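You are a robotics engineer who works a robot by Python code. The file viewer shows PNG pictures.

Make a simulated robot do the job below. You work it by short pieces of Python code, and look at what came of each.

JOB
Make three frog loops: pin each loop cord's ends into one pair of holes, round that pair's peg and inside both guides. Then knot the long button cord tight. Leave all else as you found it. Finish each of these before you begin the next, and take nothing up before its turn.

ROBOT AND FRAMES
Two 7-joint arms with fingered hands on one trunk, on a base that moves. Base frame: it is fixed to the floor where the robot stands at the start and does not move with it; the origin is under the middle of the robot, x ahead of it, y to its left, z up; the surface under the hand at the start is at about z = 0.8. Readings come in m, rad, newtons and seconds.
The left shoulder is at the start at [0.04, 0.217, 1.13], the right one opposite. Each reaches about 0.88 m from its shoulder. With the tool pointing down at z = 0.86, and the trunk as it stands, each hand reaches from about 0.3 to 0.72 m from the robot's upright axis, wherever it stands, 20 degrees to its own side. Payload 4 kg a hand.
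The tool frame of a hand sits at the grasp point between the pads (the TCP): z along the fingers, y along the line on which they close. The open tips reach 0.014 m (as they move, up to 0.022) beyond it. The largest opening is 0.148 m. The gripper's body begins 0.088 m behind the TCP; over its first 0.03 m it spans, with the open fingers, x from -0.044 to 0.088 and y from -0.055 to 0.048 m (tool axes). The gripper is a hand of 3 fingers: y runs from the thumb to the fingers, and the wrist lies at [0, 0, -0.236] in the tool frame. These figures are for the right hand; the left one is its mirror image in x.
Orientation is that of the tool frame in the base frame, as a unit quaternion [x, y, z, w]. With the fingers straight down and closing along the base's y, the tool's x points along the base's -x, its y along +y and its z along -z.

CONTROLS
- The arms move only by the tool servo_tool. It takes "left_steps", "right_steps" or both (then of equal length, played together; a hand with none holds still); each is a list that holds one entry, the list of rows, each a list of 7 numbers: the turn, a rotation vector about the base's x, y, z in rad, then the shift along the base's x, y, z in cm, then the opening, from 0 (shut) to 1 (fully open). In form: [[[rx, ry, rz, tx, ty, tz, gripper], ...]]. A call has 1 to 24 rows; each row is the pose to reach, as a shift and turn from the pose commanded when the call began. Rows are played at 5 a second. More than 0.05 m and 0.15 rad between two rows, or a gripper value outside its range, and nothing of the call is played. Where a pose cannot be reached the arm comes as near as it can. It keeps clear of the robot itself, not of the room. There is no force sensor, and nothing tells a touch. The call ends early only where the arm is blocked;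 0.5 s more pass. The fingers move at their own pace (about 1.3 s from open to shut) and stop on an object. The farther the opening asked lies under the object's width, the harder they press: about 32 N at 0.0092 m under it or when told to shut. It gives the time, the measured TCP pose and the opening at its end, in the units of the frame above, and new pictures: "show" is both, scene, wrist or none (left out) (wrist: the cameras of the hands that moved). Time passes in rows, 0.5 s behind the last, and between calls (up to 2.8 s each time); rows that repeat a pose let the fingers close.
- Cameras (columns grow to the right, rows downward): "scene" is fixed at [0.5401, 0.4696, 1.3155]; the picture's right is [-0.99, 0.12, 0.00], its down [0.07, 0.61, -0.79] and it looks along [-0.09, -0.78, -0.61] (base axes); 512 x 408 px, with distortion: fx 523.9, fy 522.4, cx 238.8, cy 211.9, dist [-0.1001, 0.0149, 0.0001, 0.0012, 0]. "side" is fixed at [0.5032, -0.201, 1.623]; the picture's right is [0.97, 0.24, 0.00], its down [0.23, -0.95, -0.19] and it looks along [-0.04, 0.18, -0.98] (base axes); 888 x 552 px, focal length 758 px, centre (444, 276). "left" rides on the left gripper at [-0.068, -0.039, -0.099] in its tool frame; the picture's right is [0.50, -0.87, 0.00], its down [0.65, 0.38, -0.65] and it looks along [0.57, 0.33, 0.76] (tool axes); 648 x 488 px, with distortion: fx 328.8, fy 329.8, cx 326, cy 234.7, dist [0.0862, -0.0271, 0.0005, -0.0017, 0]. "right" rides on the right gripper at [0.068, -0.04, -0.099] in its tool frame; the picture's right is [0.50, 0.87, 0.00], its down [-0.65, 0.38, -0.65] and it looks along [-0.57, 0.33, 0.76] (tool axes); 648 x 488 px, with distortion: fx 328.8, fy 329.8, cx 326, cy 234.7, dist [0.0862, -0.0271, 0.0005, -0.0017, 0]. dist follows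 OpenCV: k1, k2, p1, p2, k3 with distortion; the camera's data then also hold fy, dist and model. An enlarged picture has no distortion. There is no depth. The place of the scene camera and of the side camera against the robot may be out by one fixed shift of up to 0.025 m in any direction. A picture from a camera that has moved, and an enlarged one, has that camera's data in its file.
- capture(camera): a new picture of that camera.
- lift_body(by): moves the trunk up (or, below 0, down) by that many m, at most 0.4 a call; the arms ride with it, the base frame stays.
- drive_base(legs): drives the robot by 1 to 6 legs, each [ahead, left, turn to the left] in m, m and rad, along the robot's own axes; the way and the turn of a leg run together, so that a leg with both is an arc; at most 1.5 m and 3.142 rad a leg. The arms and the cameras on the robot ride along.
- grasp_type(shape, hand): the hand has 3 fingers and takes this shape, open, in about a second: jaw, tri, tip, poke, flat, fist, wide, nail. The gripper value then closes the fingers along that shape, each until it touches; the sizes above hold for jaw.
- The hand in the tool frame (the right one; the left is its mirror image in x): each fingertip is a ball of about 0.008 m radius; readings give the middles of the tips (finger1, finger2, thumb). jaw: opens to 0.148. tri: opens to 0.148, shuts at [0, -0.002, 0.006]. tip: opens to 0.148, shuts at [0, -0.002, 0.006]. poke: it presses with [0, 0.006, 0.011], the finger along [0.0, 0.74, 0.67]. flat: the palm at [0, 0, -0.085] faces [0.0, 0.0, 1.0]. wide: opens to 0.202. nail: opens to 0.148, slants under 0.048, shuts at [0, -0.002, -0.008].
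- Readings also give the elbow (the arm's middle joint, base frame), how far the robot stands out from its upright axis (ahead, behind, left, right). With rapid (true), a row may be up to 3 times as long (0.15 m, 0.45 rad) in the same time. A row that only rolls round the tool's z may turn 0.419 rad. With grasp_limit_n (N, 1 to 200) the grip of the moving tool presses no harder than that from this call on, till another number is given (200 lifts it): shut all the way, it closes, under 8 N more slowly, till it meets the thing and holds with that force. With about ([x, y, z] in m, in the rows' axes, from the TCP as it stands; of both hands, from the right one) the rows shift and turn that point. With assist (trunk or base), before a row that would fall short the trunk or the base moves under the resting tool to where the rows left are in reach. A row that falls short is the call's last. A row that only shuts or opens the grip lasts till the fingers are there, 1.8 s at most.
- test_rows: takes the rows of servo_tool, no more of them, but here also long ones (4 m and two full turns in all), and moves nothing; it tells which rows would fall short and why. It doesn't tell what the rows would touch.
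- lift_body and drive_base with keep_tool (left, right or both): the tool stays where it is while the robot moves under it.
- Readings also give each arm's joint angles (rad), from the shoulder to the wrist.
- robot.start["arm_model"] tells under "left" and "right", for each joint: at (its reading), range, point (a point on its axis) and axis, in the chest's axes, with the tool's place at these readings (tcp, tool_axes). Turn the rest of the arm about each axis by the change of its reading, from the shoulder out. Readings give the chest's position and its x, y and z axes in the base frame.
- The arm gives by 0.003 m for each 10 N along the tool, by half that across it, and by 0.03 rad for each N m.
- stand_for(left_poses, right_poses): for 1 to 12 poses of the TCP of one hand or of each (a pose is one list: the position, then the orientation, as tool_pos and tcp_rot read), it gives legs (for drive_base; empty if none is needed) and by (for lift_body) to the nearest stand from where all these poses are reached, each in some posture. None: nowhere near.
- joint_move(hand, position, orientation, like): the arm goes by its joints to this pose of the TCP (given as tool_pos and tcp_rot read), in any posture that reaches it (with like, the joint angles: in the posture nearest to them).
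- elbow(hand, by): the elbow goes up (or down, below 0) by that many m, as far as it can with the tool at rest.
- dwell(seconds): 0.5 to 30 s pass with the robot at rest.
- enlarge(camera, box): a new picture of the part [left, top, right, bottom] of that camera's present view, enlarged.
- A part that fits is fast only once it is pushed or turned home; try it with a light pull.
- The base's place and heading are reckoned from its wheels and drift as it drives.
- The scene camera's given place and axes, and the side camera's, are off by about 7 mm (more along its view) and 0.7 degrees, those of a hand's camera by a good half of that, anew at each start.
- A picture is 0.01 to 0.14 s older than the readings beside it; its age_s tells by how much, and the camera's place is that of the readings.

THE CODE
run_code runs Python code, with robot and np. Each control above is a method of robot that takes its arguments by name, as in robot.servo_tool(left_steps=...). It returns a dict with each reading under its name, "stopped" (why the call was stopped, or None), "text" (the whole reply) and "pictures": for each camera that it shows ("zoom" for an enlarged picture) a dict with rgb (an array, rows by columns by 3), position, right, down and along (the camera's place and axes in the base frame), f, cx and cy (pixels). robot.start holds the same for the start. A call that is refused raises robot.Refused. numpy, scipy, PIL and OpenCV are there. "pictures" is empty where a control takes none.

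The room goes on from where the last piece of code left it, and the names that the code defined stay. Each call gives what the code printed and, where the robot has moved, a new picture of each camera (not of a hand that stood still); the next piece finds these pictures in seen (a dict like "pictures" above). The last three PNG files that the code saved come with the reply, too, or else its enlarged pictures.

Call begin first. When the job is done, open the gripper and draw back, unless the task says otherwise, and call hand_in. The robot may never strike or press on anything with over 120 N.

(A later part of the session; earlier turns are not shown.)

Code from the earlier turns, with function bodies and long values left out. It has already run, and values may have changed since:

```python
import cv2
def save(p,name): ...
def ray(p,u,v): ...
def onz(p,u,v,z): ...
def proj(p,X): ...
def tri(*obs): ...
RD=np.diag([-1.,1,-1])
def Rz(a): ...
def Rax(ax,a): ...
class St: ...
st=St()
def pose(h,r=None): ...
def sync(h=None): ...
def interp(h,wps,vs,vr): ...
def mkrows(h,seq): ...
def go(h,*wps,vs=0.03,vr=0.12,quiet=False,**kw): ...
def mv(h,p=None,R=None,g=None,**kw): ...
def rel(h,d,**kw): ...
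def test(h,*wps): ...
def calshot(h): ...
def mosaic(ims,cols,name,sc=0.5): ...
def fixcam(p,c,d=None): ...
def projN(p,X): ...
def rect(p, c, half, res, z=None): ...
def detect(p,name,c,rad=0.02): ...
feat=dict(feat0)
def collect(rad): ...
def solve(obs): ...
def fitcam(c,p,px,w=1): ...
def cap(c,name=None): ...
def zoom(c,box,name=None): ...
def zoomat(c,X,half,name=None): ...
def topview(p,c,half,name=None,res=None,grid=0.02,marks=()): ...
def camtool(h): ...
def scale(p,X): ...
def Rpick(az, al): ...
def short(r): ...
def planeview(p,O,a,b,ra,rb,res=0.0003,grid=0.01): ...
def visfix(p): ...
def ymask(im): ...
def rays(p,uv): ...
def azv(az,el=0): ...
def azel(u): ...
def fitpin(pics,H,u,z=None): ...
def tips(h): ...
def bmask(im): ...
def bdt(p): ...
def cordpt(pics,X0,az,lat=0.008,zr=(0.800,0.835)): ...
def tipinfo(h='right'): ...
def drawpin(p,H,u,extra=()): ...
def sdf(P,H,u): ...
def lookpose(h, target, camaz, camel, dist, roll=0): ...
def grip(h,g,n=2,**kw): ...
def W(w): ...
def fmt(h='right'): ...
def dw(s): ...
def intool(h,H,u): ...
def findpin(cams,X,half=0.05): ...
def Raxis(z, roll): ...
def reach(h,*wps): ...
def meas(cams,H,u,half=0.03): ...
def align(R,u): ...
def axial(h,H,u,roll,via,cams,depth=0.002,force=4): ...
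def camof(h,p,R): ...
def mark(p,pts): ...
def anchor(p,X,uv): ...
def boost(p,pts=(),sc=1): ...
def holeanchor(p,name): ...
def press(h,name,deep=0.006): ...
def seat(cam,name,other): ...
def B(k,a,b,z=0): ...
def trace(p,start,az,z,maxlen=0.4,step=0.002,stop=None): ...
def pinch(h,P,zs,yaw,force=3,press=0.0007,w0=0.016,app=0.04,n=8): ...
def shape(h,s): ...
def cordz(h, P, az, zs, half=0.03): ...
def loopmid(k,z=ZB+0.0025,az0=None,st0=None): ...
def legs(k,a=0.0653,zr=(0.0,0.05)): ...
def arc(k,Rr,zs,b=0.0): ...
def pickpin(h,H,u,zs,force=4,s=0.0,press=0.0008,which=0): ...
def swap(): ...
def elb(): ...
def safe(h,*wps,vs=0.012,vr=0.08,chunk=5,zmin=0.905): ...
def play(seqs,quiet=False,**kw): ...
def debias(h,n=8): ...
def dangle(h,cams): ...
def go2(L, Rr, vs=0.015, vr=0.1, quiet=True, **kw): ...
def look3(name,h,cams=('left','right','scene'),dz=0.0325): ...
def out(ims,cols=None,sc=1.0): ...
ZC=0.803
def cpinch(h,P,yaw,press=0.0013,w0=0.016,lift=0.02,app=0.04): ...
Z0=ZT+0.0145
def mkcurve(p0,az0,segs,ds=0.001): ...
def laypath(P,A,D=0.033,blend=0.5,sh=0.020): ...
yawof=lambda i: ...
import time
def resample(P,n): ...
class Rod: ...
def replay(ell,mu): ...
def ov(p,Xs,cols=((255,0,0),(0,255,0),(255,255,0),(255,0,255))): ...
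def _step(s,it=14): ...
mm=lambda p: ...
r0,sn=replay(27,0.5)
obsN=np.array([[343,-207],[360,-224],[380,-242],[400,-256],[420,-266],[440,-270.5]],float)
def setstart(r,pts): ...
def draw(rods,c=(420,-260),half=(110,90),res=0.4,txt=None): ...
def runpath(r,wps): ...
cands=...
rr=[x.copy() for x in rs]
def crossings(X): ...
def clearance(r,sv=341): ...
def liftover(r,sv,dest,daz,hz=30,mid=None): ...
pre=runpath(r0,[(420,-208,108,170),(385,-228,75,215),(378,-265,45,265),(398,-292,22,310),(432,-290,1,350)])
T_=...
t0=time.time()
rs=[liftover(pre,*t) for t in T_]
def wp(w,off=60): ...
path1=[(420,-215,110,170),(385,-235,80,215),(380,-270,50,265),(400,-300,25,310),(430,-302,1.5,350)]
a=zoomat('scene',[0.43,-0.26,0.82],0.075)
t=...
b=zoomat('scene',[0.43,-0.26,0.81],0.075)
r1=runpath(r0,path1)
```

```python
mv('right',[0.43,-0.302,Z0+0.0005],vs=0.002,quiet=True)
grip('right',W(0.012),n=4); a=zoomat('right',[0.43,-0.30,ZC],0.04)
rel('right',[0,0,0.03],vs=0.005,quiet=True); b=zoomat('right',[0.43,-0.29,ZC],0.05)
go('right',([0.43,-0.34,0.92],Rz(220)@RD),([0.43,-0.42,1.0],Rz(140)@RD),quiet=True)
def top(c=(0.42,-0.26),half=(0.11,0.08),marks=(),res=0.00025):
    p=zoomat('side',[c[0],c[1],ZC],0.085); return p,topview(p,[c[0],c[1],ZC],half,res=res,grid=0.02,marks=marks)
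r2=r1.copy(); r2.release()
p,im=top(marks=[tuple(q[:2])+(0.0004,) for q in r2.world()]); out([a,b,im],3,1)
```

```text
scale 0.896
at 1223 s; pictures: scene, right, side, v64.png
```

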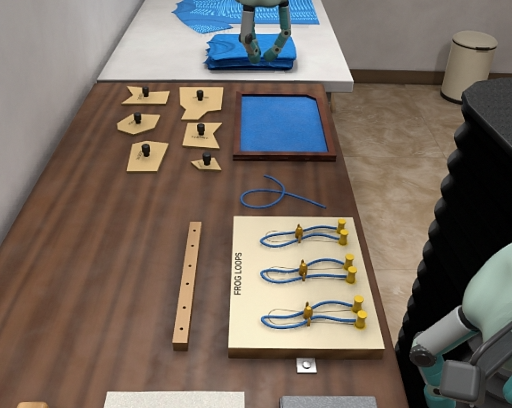

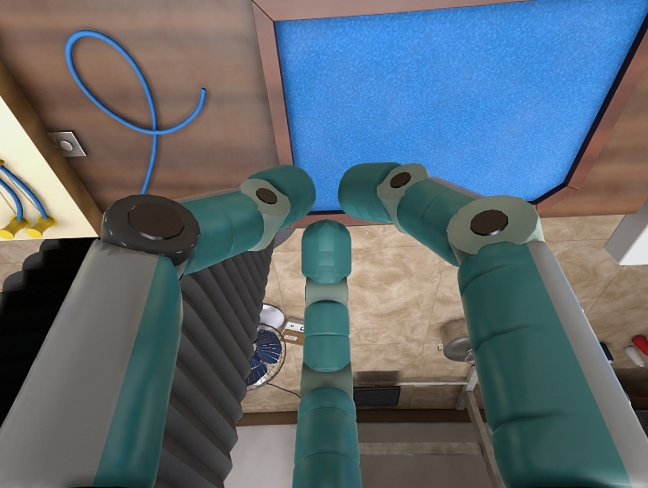

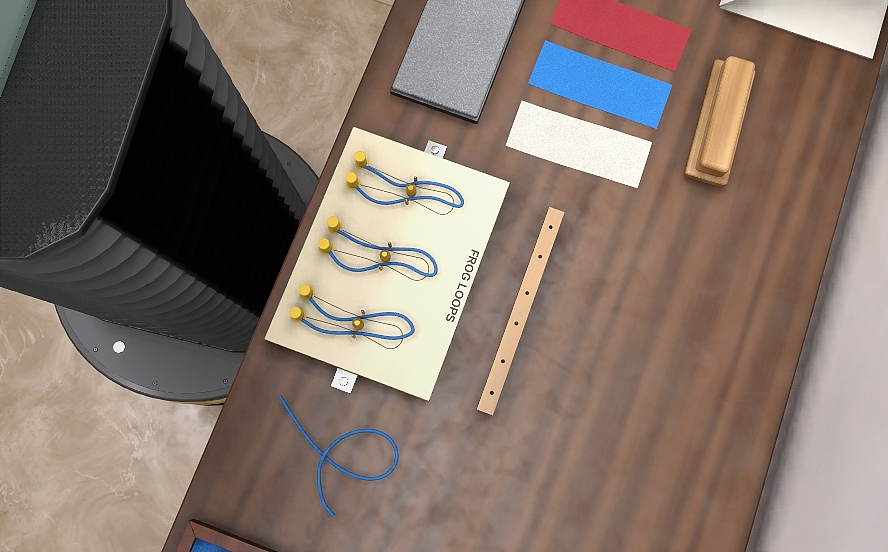

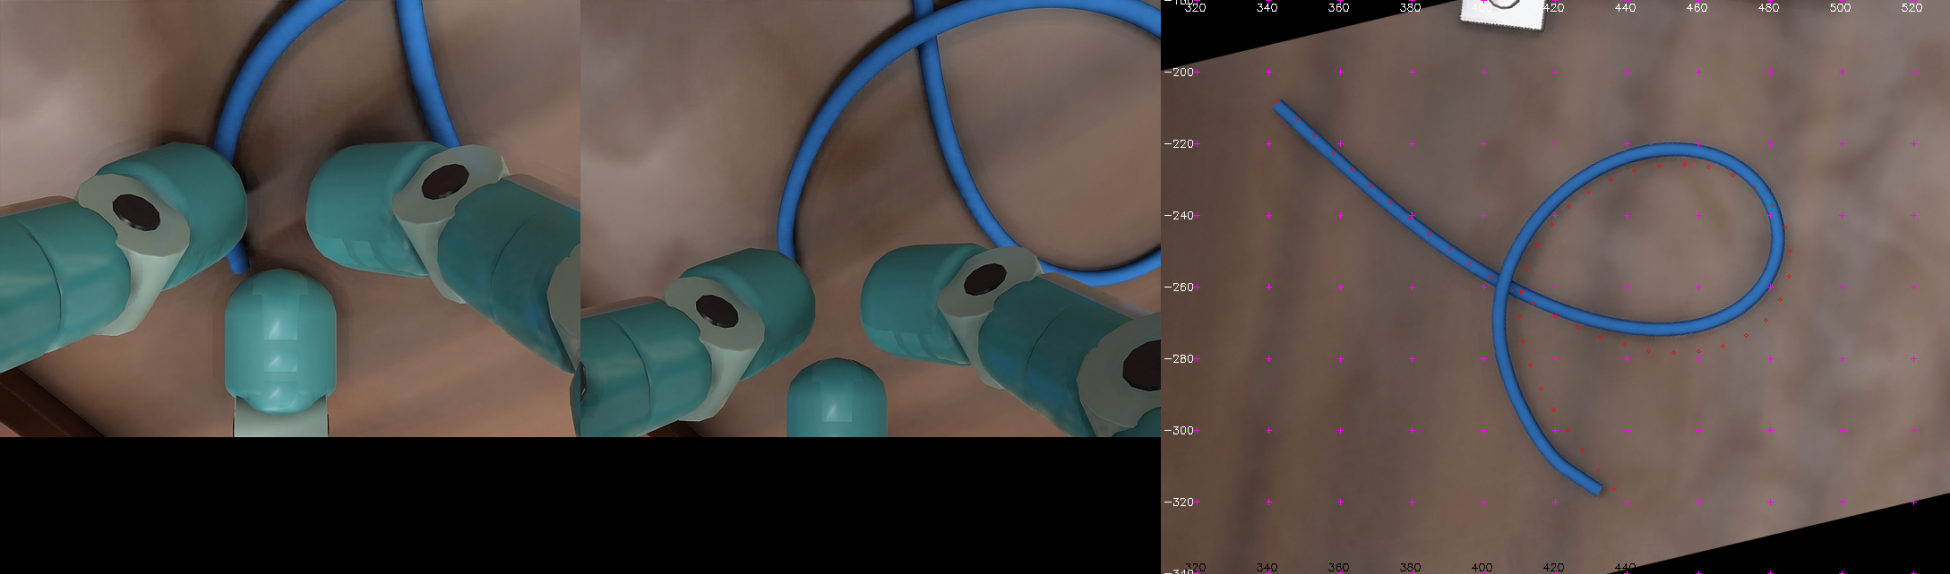

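```python
import os; print(os.cpu_count())
def tracecord(p,start,az):
    T=trace(p,start,az,ZC); T2=trace(p,start,az+180,ZC); return np.r_[T2[::-1],T[1:]]
C1=tracecord(p,[0.38,-0.241],-40); print(len(C1)*2,C1[0],C1[-1])
def rodfrom(C,over='A',ell=27,mu=0.5,code=None):
    X=np.c_[C*1000,np.full(len(C),1.95)]; X=resample(X,176); cr=crossings(X); s_=np.arange(176)*2.
    for n,(i,j,_) in enumerate(cr):
        top_=j if (code[n] if code else over)=='A' else i; X[:,2]+=4.2*np.exp(-((s_-top_)/14)**2)
    r=Rod(X,ell,mu); r.settle(10); return r
rA=rodfrom(C1); print(crossings(rA.X),np.abs(resample(rA.X,50)[:,:2]-resample(C1*1000,50)).max())
def tiltR(yaw,azw,deg):
    # tool down with this yaw, wrist leaning toward azimuth azw
    return Rax(azv(azw+90),deg)@Rz(yaw)@RD
def reach2(Ls,Rs):
    kw={}
    for h,ws in (('left',Ls),('right',Rs)):
        kw[h+'_steps']=[mkrows(h,[(np.array(w[0],float),w[1],w[2] if len(w)>2 else 0.0) for w in ws])]
    try: t=robot.test_rows(**kw)['text']
    except robot.Refused as e: return 'REF '+str(e)
    return 'ok' if t.startswith('every') else t.split('\nat ')[0].replace('hand would fall short: ','')[:260]
for q in ([0.41,-0.292],[0.44,-0.28],[0.462,-0.27],[0.48,-0.245]):
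    print(q,reach('left',([0.42,-0.05,0.98],Rz(30)@RD),([q[0],q[1],0.9],None),([q[0],q[1],0.814],None)))
print(st.r['text'][:1500])
```

```text
2
350 [ 0.3434 -0.21  ] [ 0.4325 -0.3163]
[(78, 280, 'Aover')] 5.554971051354585
[0.41, -0.292] left row 2, 3 (row 2: joint 2 at its end; short by 0.063 m and 0.0 rad; no clear posture reaches the last pose from here; it does with the base 0.0 m 
[0.44, -0.28] left row 2, 3 (row 2: joint 2 at its end; short by 0.057 m and 0.0 rad; no clear posture reaches the last pose from here; it does with the base 0.0 m 
[0.462, -0.27] left row 2, 3 (row 2: joint 2 at its end; short by 0.054 m and 0.0 rad; no clear posture reaches the last pose from here; it does with the base 0.0 m 
[0.48, -0.245] left row 2, 3 (row 2: joint 2 at its end; short by 0.033 m and 0.0 rad; no clear posture reaches the last pose from here; it does with the base 0.0 m 
time: 1223.4
left_tool_pos: [0.3597, 0.2994, 0.9985]
left_tcp_rot: [-0.499, 0.867, 0.0, 0.003]
left_grip_width: 0.0502
left_shape: jaw
left_fingertips: [[-0.03, 0.0156, 0.0058], [0.0276, 0.0158, 0.005], [0.0005, -0.0329, 0.0057]]
left_joint angles: [2.251, 1.084, -2.187, 2.288, -1.845, 1.649, 0.068]
left_elbow: [0.2013, 0.5284, 1.2821]
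right_tool_pos: [0.4305, -0.4207, 0.9984]
right_tcp_rot: [0.94, -0.341, -0.001, -0.001]
right_grip_width: 0.0118
right_shape: jaw
right_fingertips: [[0.0122, 0.0072, 0.0064], [-0.0112, 0.0066, 0.006], [0.0003, -0.0134, 0.0057]]
right_joint angles: [2.063, 1.22, -2.007, 1.845, -2.007, 1.888, -0.892]
right_elbow: [0.1803, -0.5492, 1.238]
right joints allow a turn about the tool's z of: [4.014, -2.094]
trunk travel left (down, up): [-0.346, 0.16]
robot x, y, heading: [0.0035, 0.0001, -0.001]
stands out: [0.539, 0.276, 0.601, 0.623]
chest position: [0.0031, -0.0004, 1.1741]
chest axes: [[1.0, 0.0, -0.0035], [0.0, 1.0, 0.0003], [0.0035, -0.0003, 1.0]]
at 1223 s; pictures: scene, side
```

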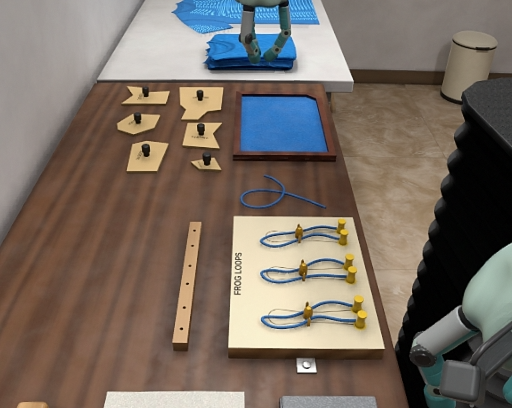

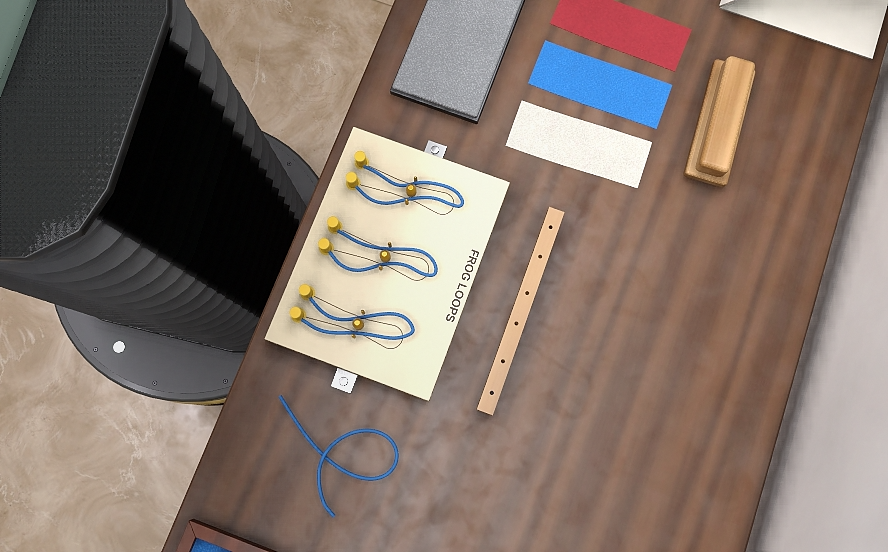

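```python
def _grab(s,sv,h='r'):
    t=s.at(sv+3)-s.at(sv-3); t[2]=0; t/=np.linalg.norm(t); s.holds[h]=(sv,s.at(sv),t); s.azs=dict(getattr(s,'azs',{})); s.azs[h]=np.degrees(np.arctan2(t[1],t[0])); s.az=s.azs[h]; return s.az
def _mv(s,ds=2.5,**tg):
    # tg: hand=(x,y,z,az)
    st0={h:(s.holds[h][1].copy(),s.azs[h]) for h in tg}
    n=max(1,int(np.ceil(max(max(np.linalg.norm(np.array(t[:3])-st0[h][0])/ds,abs(t[3]-st0[h][1])/6) for h,t in tg.items()))))
    for k in range(1,n+1):
        for h,t in tg.items():
            p0,a0=st0[h]; s.holds[h]=(s.holds[h][0],p0+(np.array(t[:3],float)-p0)*k/n,azv(a0+(t[3]-a0)*k/n))
        s.step()
    for h,t in tg.items(): s.azs[h]=t[3]
Rod.grab=_grab; Rod.mv=_mv
def tipinfo(r):
    cr=crossings(r.X); Y=resample(r.X,351); ok=[c[2] for c in cr]==['Aover','Aunder']
    return ok,cr,round(float(np.linalg.norm(Y[:250,:2]-Y[341,:2],axis=1).min()),1)
rng=np.random.default_rng(0); R1=[]; t0=time.time()
while time.time()-t0<50:
    sv=rng.uniform(115,165); hz=rng.uniform(9,18); dr=rng.uniform(205,280); di=rng.uniform(50,80); da=rng.uniform(-40,40)
    r=rA.copy(); az=r.grab(sv); p=r.at(sv); d=p+di*azv(dr)
    r.mv(r=(p[0],p[1],hz,az)); r.mv(r=(d[0],d[1],hz,az+da)); r.mv(r=(d[0],d[1],2.5,az+da)); r.release()
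    R1.append(((round(sv),round(hz),round(dr),round(di),round(da)),tipinfo(r),r.X))
print(len(R1))
for x in R1: print(x[0],x[1])
R1.sort(key=lambda x:(-x[1][0],-x[1][2] if x[1][0] else x[1][2]))
out(draw([x[2] for x in R1[:8]],c=(420,-280),txt=[x[0] for x in R1[:8]]),4,1)
```

```text
32
(147, 11, 208, 50, 25) (False, [(78, 280, 'Aover')], 24.5)
(161, 14, 260, 66, 35) (False, [(78, 280, 'Aover')], 30.9)
(156, 9, 269, 51, 18) (False, [(78, 280, 'Aover')], 39.1)
(124, 17, 246, 59, -6) (False, [(74, 282, 'Aover')], 16.0)
(116, 10, 255, 69, 9) (False, [(74, 284, 'Aover')], 22.3)
(134, 18, 279, 71, 12) (False, [(76, 280, 'Aover')], 47.1)
(149, 13, 215, 72, 2) (False, [(78, 280, 'Aover')], 17.7)
(131, 13, 272, 78, -11) (False, [(76, 280, 'Aover')], 42.8)
(144, 12, 250, 60, -9) (False, [(78, 280, 'Aover')], 21.7)
(160, 11, 252, 53, 27) (False, [(78, 280, 'Aover')], 22.9)
(154, 11, 271, 52, -13) (False, [(78, 280, 'Aover')], 40.4)
(123, 13, 265, 57, -36) (False, [(76, 280, 'Aover')], 33.0)
(135, 11, 212, 67, -16) (False, [(80, 282, 'Aover')], 12.4)
(149, 11, 276, 61, -32) (False, [(78, 280, 'Aover')], 47.7)
(146, 17, 238, 79, 0) (False, [(78, 282, 'Aover')], 8.6)
(136, 15, 280, 78, -3) (False, [(78, 280, 'Aover')], 51.3)
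(153, 13, 245, 74, -7) (False, [(78, 280, 'Aover')], 14.1)
(152, 15, 275, 53, 18) (False, [(78, 280, 'Aover')], 44.6)
(161, 18, 206, 76, 38) (False, [(76, 278, 'Aover'), (98, 182, 'Aover'), (152, 322, 'Aunder'), (154, 320, 'Aunder')], 12.1)
(163, 10, 278, 77, 26) (False, [(78, 280, 'Aover')], 51.6)
(139, 11, 265, 78, -19) (False, [(78, 280, 'Aover')], 39.5)
(142, 13, 275, 51, 19) (False, [(78, 280, 'Aover')], 43.1)
(146, 9, 259, 50, 21) (False, [(78, 280, 'Aover')], 31.6)
(141, 17, 210, 75, -35) (False, [(78, 280, 'Aover')], 8.1)
(132, 13, 277, 67, -19) (False, [(78, 280, 'Aover')], 46.8)
(127, 17, 222, 54, -17) (False, [(78, 280, 'Aover')], 11.8)
(144, 14, 266, 67, -17) (False, [(78, 280, 'Aover')], 39.4)
(136, 16, 252, 79, -10) (False, [(78, 280, 'Aover')], 22.3)
(143, 14, 269, 54, -7) (False, [(78, 280, 'Aover')], 39.3)
(160, 9, 267, 62, 26) (False, [(78, 280, 'Aover')], 37.7)
(115, 12, 211, 70, -18) (False, [(76, 276, 'Aover')], 17.1)
(150, 17, 215, 76, -35) (False, [(78, 280, 'Aover')], 12.3)
scale 0.886
at 1223 s; pictures: v65.png
```

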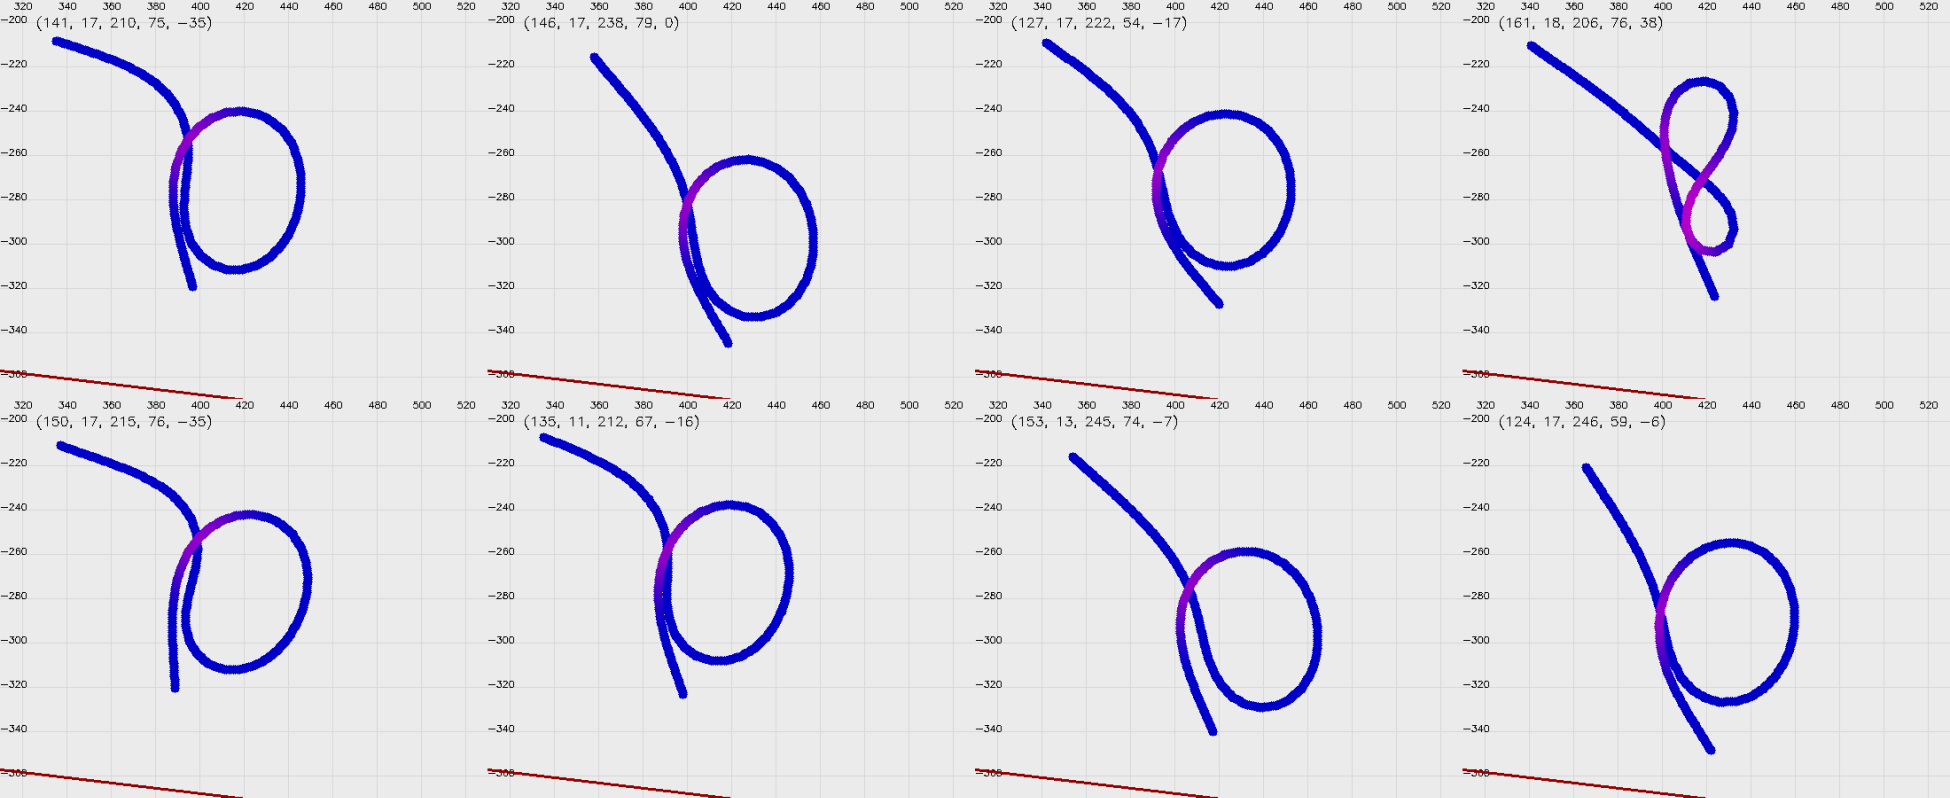

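```python
def fingerclear(r,h):
    sv,p,t=r.holds[h]; Y=resample(r.X,351); k=np.abs(np.arange(351)-sv)>30
    return round(float(min(np.linalg.norm(Y[k]-(p+[0,0,6]),axis=1).min()-13, np.linalg.norm(Y[k]-(p+[0,0,20]),axis=1).min()-20)-2),1)
def two(r,sL,sR,Lup,Rto,Ldown,log=True):
    r=r.copy(); aL=r.grab(sL,'l'); pL=r.at(sL); aR=r.grab(sR,'r'); pR=r.at(sR); snaps=[]
    if log: print('L',pL.round(),round(aL),'R',pR.round(),round(aR))
    r.mv(l=(pL[0]+Lup[0],pL[1]+Lup[1],Lup[2],aL+Lup[3])); snaps.append(r.X.copy())
    for q in Rto: r.mv(r=(q[0],q[1],2.5,q[2]))
    snaps.append(r.X.copy()); fc=fingerclear(r,'r')
    r.mv(l=(pL[0]+Ldown[0],pL[1]+Ldown[1],2.5,aL+Ldown[2])); snaps.append(r.X.copy()); fc2=fingerclear(r,'r')
    dist=np.linalg.norm(r.holds['l'][1]-r.holds['r'][1])
    r.release('r'); snaps.append(r.X.copy()); t1=tipinfo(r); r.release('l'); snaps.append(r.X.copy()); t2=tipinfo(r)
    if log: print(fc,fc2,round(dist),t1,t2)
    return r,snaps
A1=two(rA,175,313,(-8,-5,45,0),[(408,-288,-10),(415,-282,30)],(0,-15,-10))
A2=two(rA,155,313,(-8,0,40,0),[(406,-288,-10),(412,-284,20)],(-5,-22,-20))
out(draw(A1[1]+A2[1],c=(420,-270),half=(90,75),res=0.46),5,1)
```

```text
L [ 482. -244.    2.] 96 R [ 409. -290.    2.] -68
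4.4 2.2 71 (False, [(76, 280, 'Aover')], 5.3) (False, [(76, 280, 'Aover')], 5.5)
L [ 476. -262.    2.] 48 R [ 409. -290.    2.] -68
3.9 -0.3 59 (True, [(72, 280, 'Aover'), (120, 338, 'Aunder')], 0.6) (True, [(72, 280, 'Aover'), (120, 338, 'Aunder')], 0.6)
scale 0.997
at 1223 s; pictures: v66.png
```

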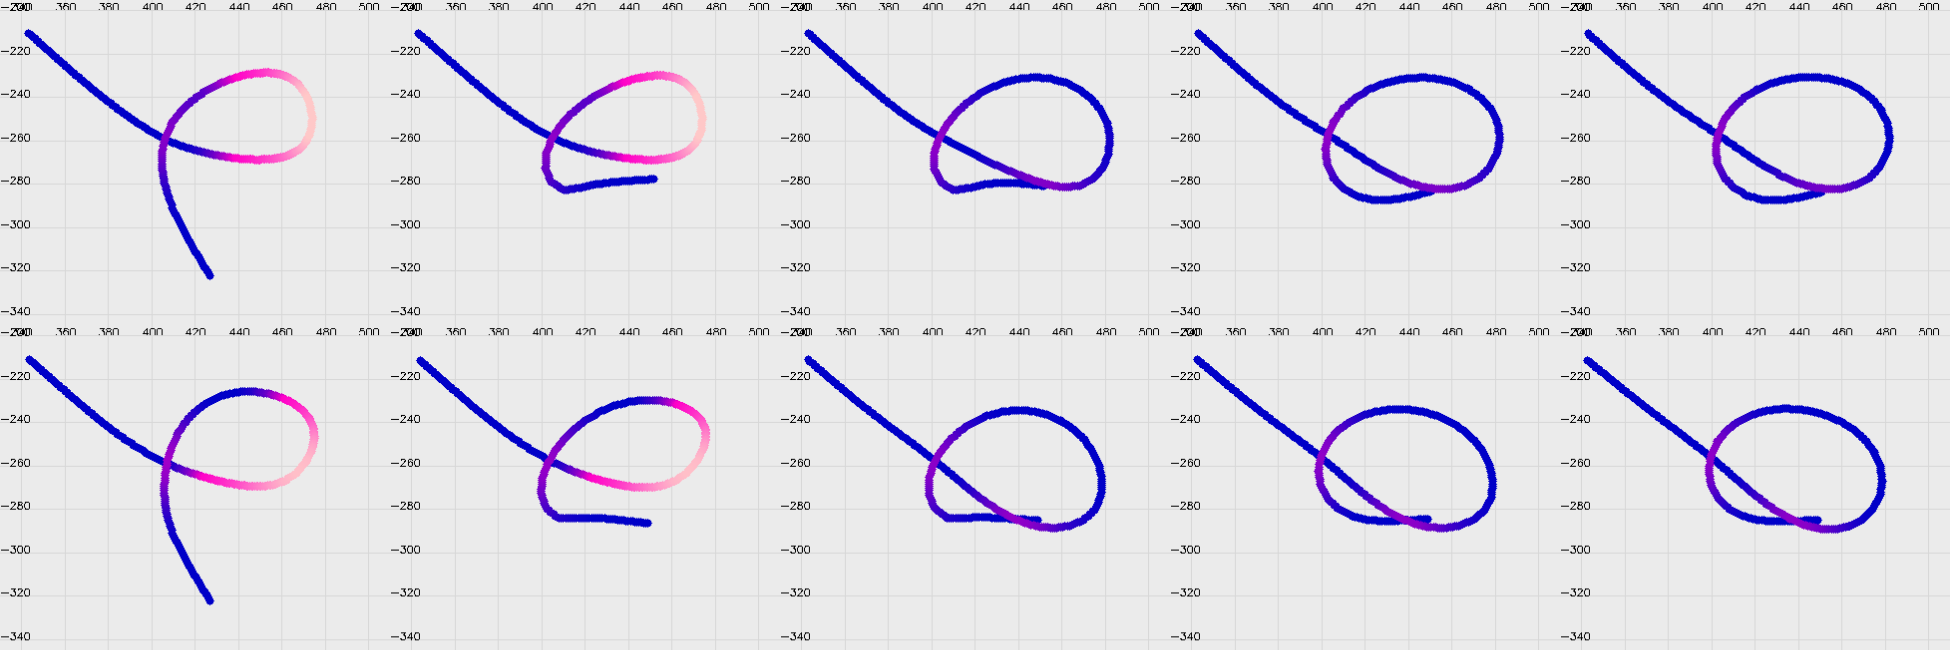

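```python
Rod.kaz=800.
A1=two(rA,170,305,(-5,-5,45,0),[(406,-284,-10),(414,-284,55)],(0,-45,-30))
A2=two(rA,185,305,(-5,-5,55,0),[(406,-284,-10),(412,-284,40)],(5,-55,-30))
A3=two(rA,160,305,(-5,0,45,0),[(404,-284,-10),(404,-284,30)],(-5,-50,-30))
out(draw(A1[1]+A2[1]+A3[1],c=(420,-275),half=(90,75),res=0.46),5,1)
```

```text
L [ 482. -249.    2.] 84 R [ 407. -282.    3.] -75
4.8 2.4 69 (True, [(68, 280, 'Aover'), (100, 322, 'Aunder')], 15.5) (True, [(68, 282, 'Aover'), (100, 322, 'Aunder')], 14.7)
L [ 479. -235.    2.] 122 R [ 407. -282.    3.] -75
-9.2 2.6 72 (True, [(76, 280, 'Aover'), (112, 332, 'Aunder')], 7.0) (True, [(76, 280, 'Aover'), (112, 332, 'Aunder')], 7.1)
L [ 479. -258.    2.] 58 R [ 407. -282.    3.] -75
5.6 4.2 74 (True, [(64, 272, 'Aover'), (98, 328, 'Aunder')], 12.0) (True, [(64, 272, 'Aover'), (98, 326, 'Aunder')], 12.7)
scale 0.997
at 1223 s; pictures: v67.png
```

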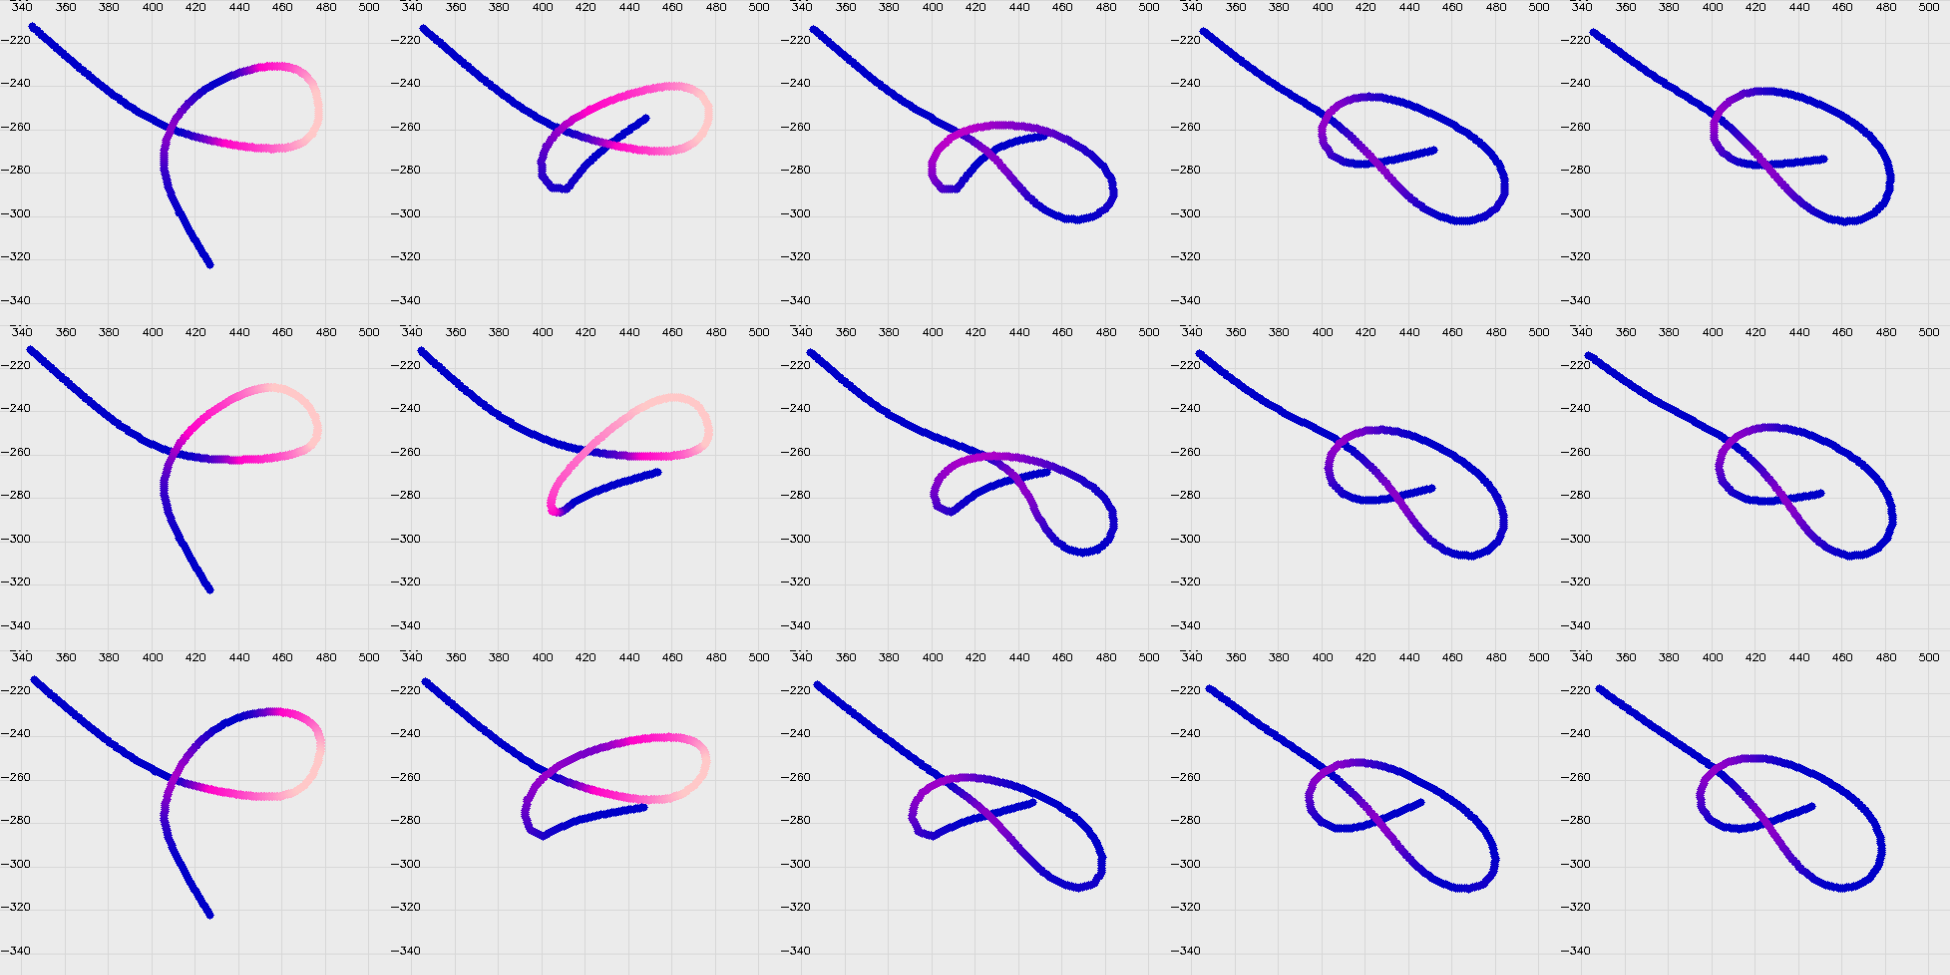

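```python
def fingerroom(X,rr=13.5):
    Y=resample(X,351)[:,:2]; best=(-1,None)
    for sv in (338,341):
        t=Y[sv+4]-Y[sv-4]; az=np.degrees(np.arctan2(t[1],t[0]))
        for sg in (1,-1):
            for da in (-15,0,15):
                c=Y[sv]-2.0*azv(az+sg*90)[:2]; F=[c+rr*azv(az+sg*90+da+k*120)[:2] for k in range(3)]
                d=min(np.linalg.norm(Y[:300]-f,axis=1).min() for f in F)
                if d>best[0]: best=(round(float(d),1),(sv,sg,da))
    return best
def evalp(x):
    sL,sR,ux,uy,uz,rx,ry,ra,dx,dy,da=x
    r=rA.copy(); aL=r.grab(sL,'l'); pL=r.at(sL); aR=r.grab(sR,'r'); pR=r.at(sR); sn=[]
    r.mv(3.5,l=(pL[0]+ux,pL[1]+uy,uz,aL)); r.mv(3,r=(rx,ry,2.5,ra)); sn.append(r.X.copy()); fc=fingerclear(r,'r'); d1=np.linalg.norm((r.holds['l'][1]-r.holds['r'][1])[:2])
    r.mv(3,l=(pL[0]+dx,pL[1]+dy,uz*0.5,aL+da)); r.mv(3,l=(pL[0]+dx,pL[1]+dy,2.5,aL+da)); sn.append(r.X.copy()); fc=min(fc,fingerclear(r,'r')); d2=np.linalg.norm(r.holds['l'][1]-r.holds['r'][1])
    r.release('r'); r.release('l'); sn.append(r.X.copy()); ok,cr,cl=tipinfo(r); fr=fingerroom(r.X)
    ins=350-cr[1][1] if ok else 0
    sc=(fr[0]+0.15*min(ins,38) if ok else -10)+min(fc,0)*0.7+min(min(d1,d2)-72,0)*0.4
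    return sc,(ok,ins,fr,fc,round(d1),round(d2)),sn
x0=np.array([165,305,-3,-3,45,411,-284,55,-3,-52,-35.]); sig=np.array([7,3,5,6,5,4,4,10,6,8,14.])
pop=[(*evalp(x0),x0)]; t0=time.time()
def search(T):
    t0=time.time()
    while time.time()-t0<T:
        pop.sort(key=lambda a:-a[0]); b=np.mean([a[3] for a in pop[:3]],0); x=(b+sig*rng.normal(size=11)*0.8).round(); pop.append((*evalp(x),x))
    pop.sort(key=lambda a:-a[0]); print(len(pop))
    for a in pop[:6]: print(round(a[0],1),a[1],a[3].tolist())
search(100)
out(draw(sum([a[2] for a in pop[:3]],[]),c=(420,-275),half=(90,75),res=0.46),3,1)
```

```text
35
11.3 (True, 28, (7.1, (341, 1, 15)), 0.2, 73, 74) [162.0, 301.0, -11.0, 14.0, 38.0, 411.0, -287.0, 53.0, 5.0, -29.0, -17.0]
7.7 (True, 24, (4.8, (341, 1, 15)), 3.5, 75, 70) [159.0, 302.0, -10.0, 13.0, 39.0, 412.0, -296.0, 51.0, 4.0, -41.0, -33.0]
7.6 (True, 26, (5.3, (338, -1, -15)), 2.8, 75, 68) [155.0, 303.0, -5.0, 18.0, 30.0, 412.0, -291.0, 49.0, 4.0, -35.0, -16.0]
7.6 (True, 24, (4.6, (341, 1, 15)), -0.9, 79, 74) [165.0, 303.0, -9.0, 15.0, 35.0, 414.0, -292.0, 52.0, 7.0, -40.0, -23.0]
5.4 (True, 22, (4.4, (338, 1, -15)), 6.3, 81, 66) [164.0, 301.0, -11.0, 18.0, 37.0, 416.0, -297.0, 37.0, 1.0, -32.0, -16.0]
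4.8 (True, 14, (9.6, (341, 1, 0)), -9.8, 85, 75) [173.0, 304.0, -3.0, 8.0, 39.0, 414.0, -292.0, 56.0, 7.0, -38.0, -27.0]
at 1223 s; pictures: v68.png
```

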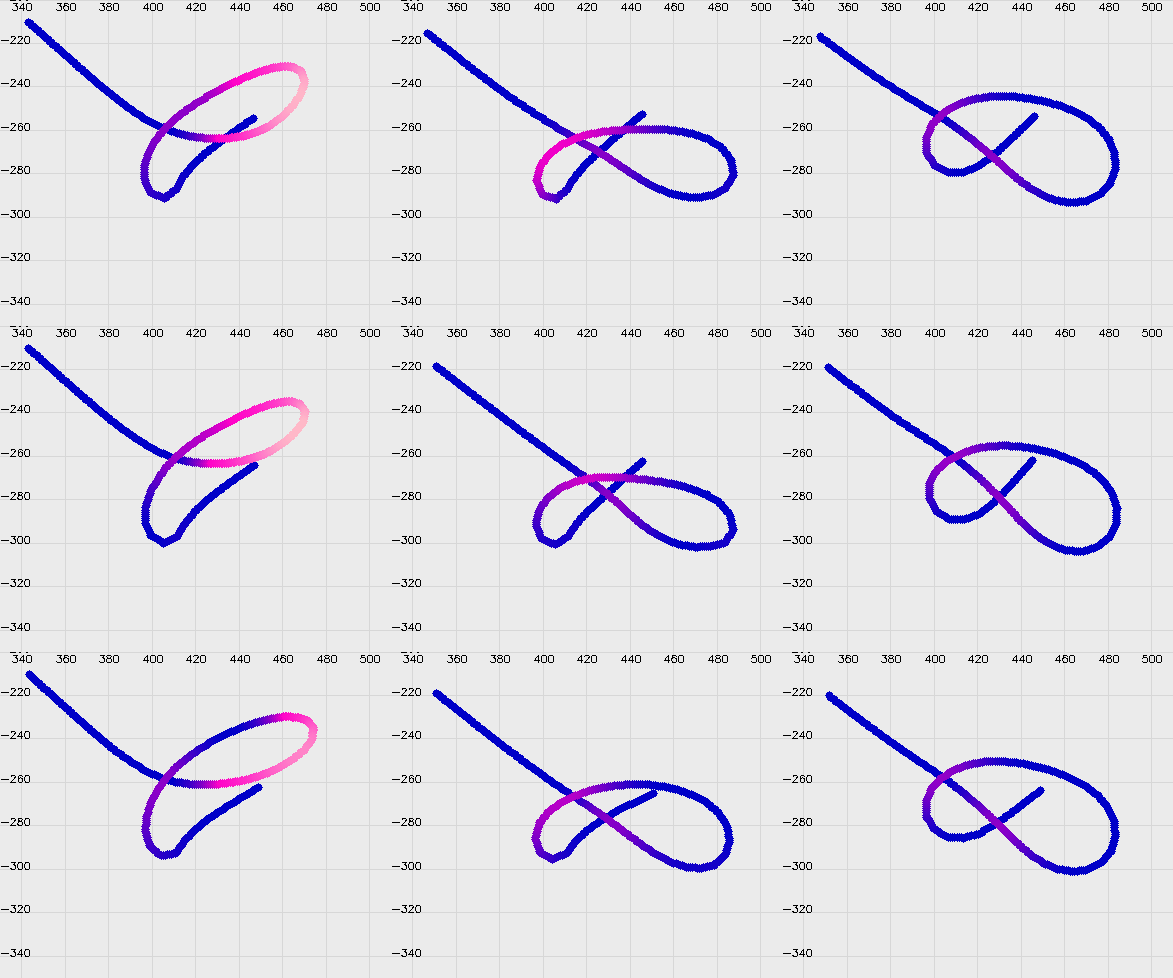

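```python
mv('right',[0.42,-0.24,1.05],Rz(60)@RD,quiet=True)
mv('left',[0.36,0.28,1.05],Rz(30)@RD,quiet=True)
print(pose('right')[0],pose('left')[0])
r=robot.drive_base(legs=[[0,0,-0.785]]); st.r=r; print(r['text']); sync()
```

```text
[ 0.4194 -0.2397  1.0497] [0.3597 0.281  1.0492]
time: 1230.5
left_tool_pos: [0.4521, -0.0621, 1.0508]
left_tcp_rot: [0.134, 0.991, 0.0, 0.001]
left_grip_width: 0.0502
left_shape: jaw
left_fingertips: [[-0.03, 0.0156, 0.0058], [0.0276, 0.0158, 0.005], [0.0005, -0.0329, 0.0057]]
left_joint angles: [2.344, 1.018, -2.131, 2.255, -1.73, 1.719, -0.468]
left_elbow: [0.5107, 0.2075, 1.3164]
right_tool_pos: [0.1201, -0.4693, 1.0487]
right_tcp_rot: [-0.124, 0.992, 0.003, 0.001]
right_grip_width: 0.0118
right_shape: jaw
right_fingertips: [[0.0122, 0.0072, 0.0064], [-0.0112, 0.0066, 0.006], [0.0003, -0.0134, 0.0057]]
right_joint angles: [1.957, 0.89, -1.703, 2.047, -1.922, 1.963, 1.026]
right_elbow: [-0.1555, -0.5364, 1.2679]
trunk travel left (down, up): [-0.347, 0.158]
robot x, y, heading: [0.0014, 0.0011, -0.796]
stands out: [0.478, 0.276, 0.587, 0.55]
chest position: [0.0029, -0.0037, 1.177]
chest axes: [[0.6973, -0.7168, -0.0037], [0.7168, 0.6973, 0.0004], [0.0023, -0.003, 1.0]]
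at 1230 s; pictures: scene, right, left, side
```

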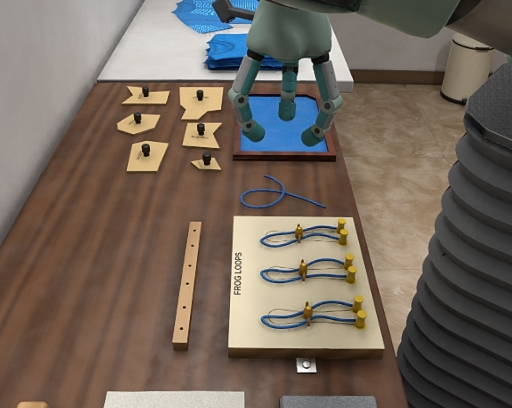

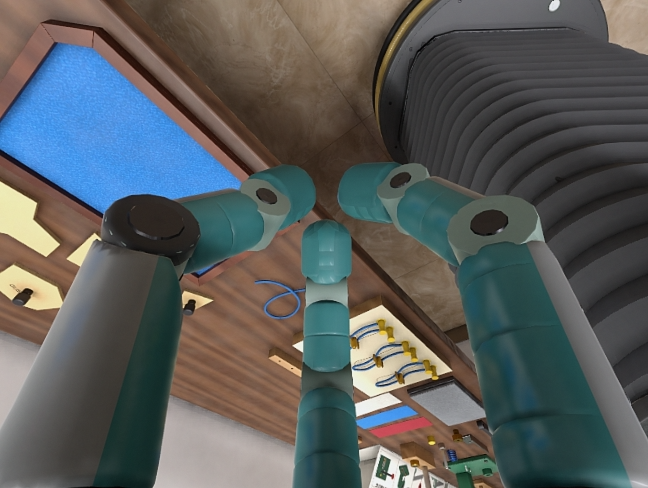

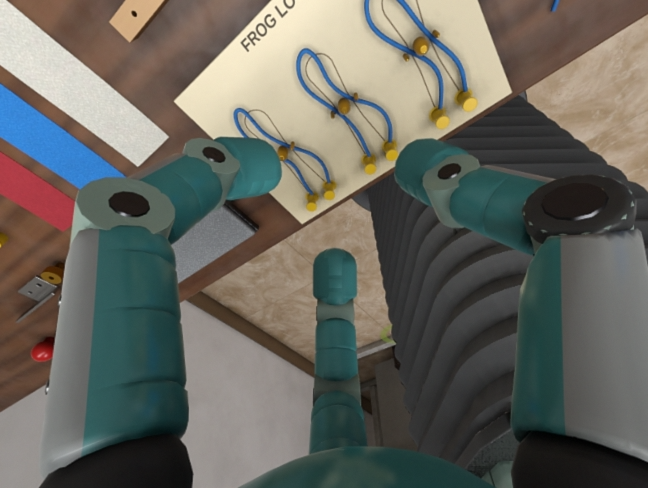

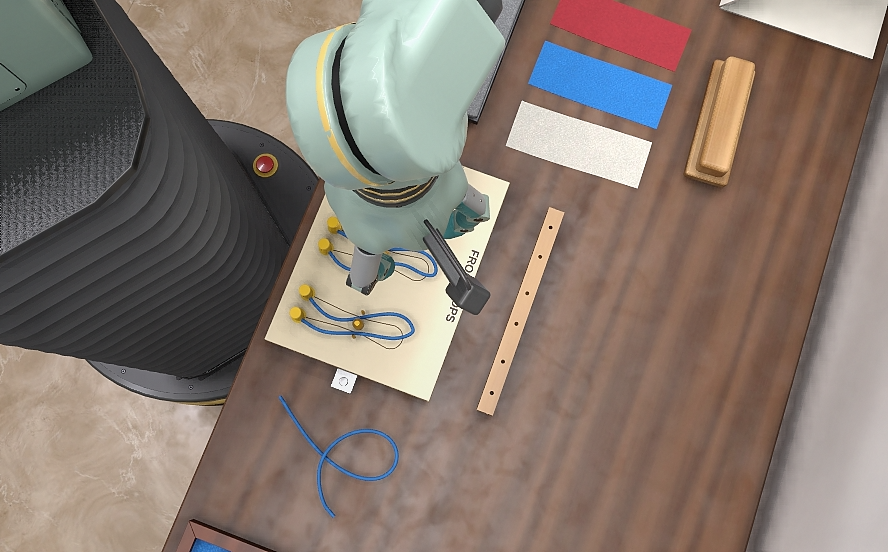

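```python
p0=pose('left')[0]; rel('left',[0.008,0,0]); print(pose('left')[0]-p0)
debias('left'); debias('right'); print({k:feat[k] for k in feat if k[0]=='r'})
obsd=[]
def look_r(h):
    for n in ('r1','r2','r3','r4','r5','r6'):
        X=feat[n]; p=cap(h); uv=projN(p,X)[0]
        if not(30<uv[0]<620 and 25<uv[1]<460): continue
        q=zoomat(h,X,0.03); d=detect(q,n,X,0.016)
        if d is None: continue
        Y=onz(q,d[0][0],d[0][1],X[2]); obsd.append((h,X[:2],Y[:2])); print(h,n,((Y-X)*1000).round(1))
mv('left',[0.55,-0.11,0.92],Rz(20)@RD,g=W(0.09),quiet=True); look_r('left')
mv('left',[0.56,-0.07,0.92],Rz(-60)@RD,quiet=True); look_r('left')
mv('left',[0.52,0.05,1.02],Rz(-15)@RD,quiet=True)
t=reach('right',([0.35,-0.35,1.0],Rz(30)@RD),([0.52,-0.16,0.92],Rz(60)@RD)); print(t)
```

```text
left pos [ 0.4598 -0.0604  1.0486] err [-0.3  1.7 -2.2] rerr [ 0.02  0.11 -0.  ] w 0.0502
[ 0.0077  0.0017 -0.0022]
bias left [-0.3125  0.2125 -1.475 ] [ 0.0058  0.0426 -0.    ]
bias right [1.6625 0.925  0.525 ] [-0.0142  0.1137  0.0146]
{'r1': array([0.5891, 0.0417, 0.8179]), 'r2': array([0.5847, 0.006 , 0.8178]), 'r3': array([ 0.5793, -0.0377,  0.8179]), 'r4': array([ 0.5749, -0.0734,  0.8179]), 'r5': array([ 0.5696, -0.1171,  0.8179]), 'r6': array([ 0.5652, -0.1527,  0.8179])}
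right row 2 (row 2: joint 2 at its end; short by 0.051 m and 0.105 rad; no clear posture reaches the last pose from here; it does with the base 0.071
at 1250 s; pictures: scene, left, side, 1826_zoom.png, 1829_zoom.png, 1832_zoom.png
```

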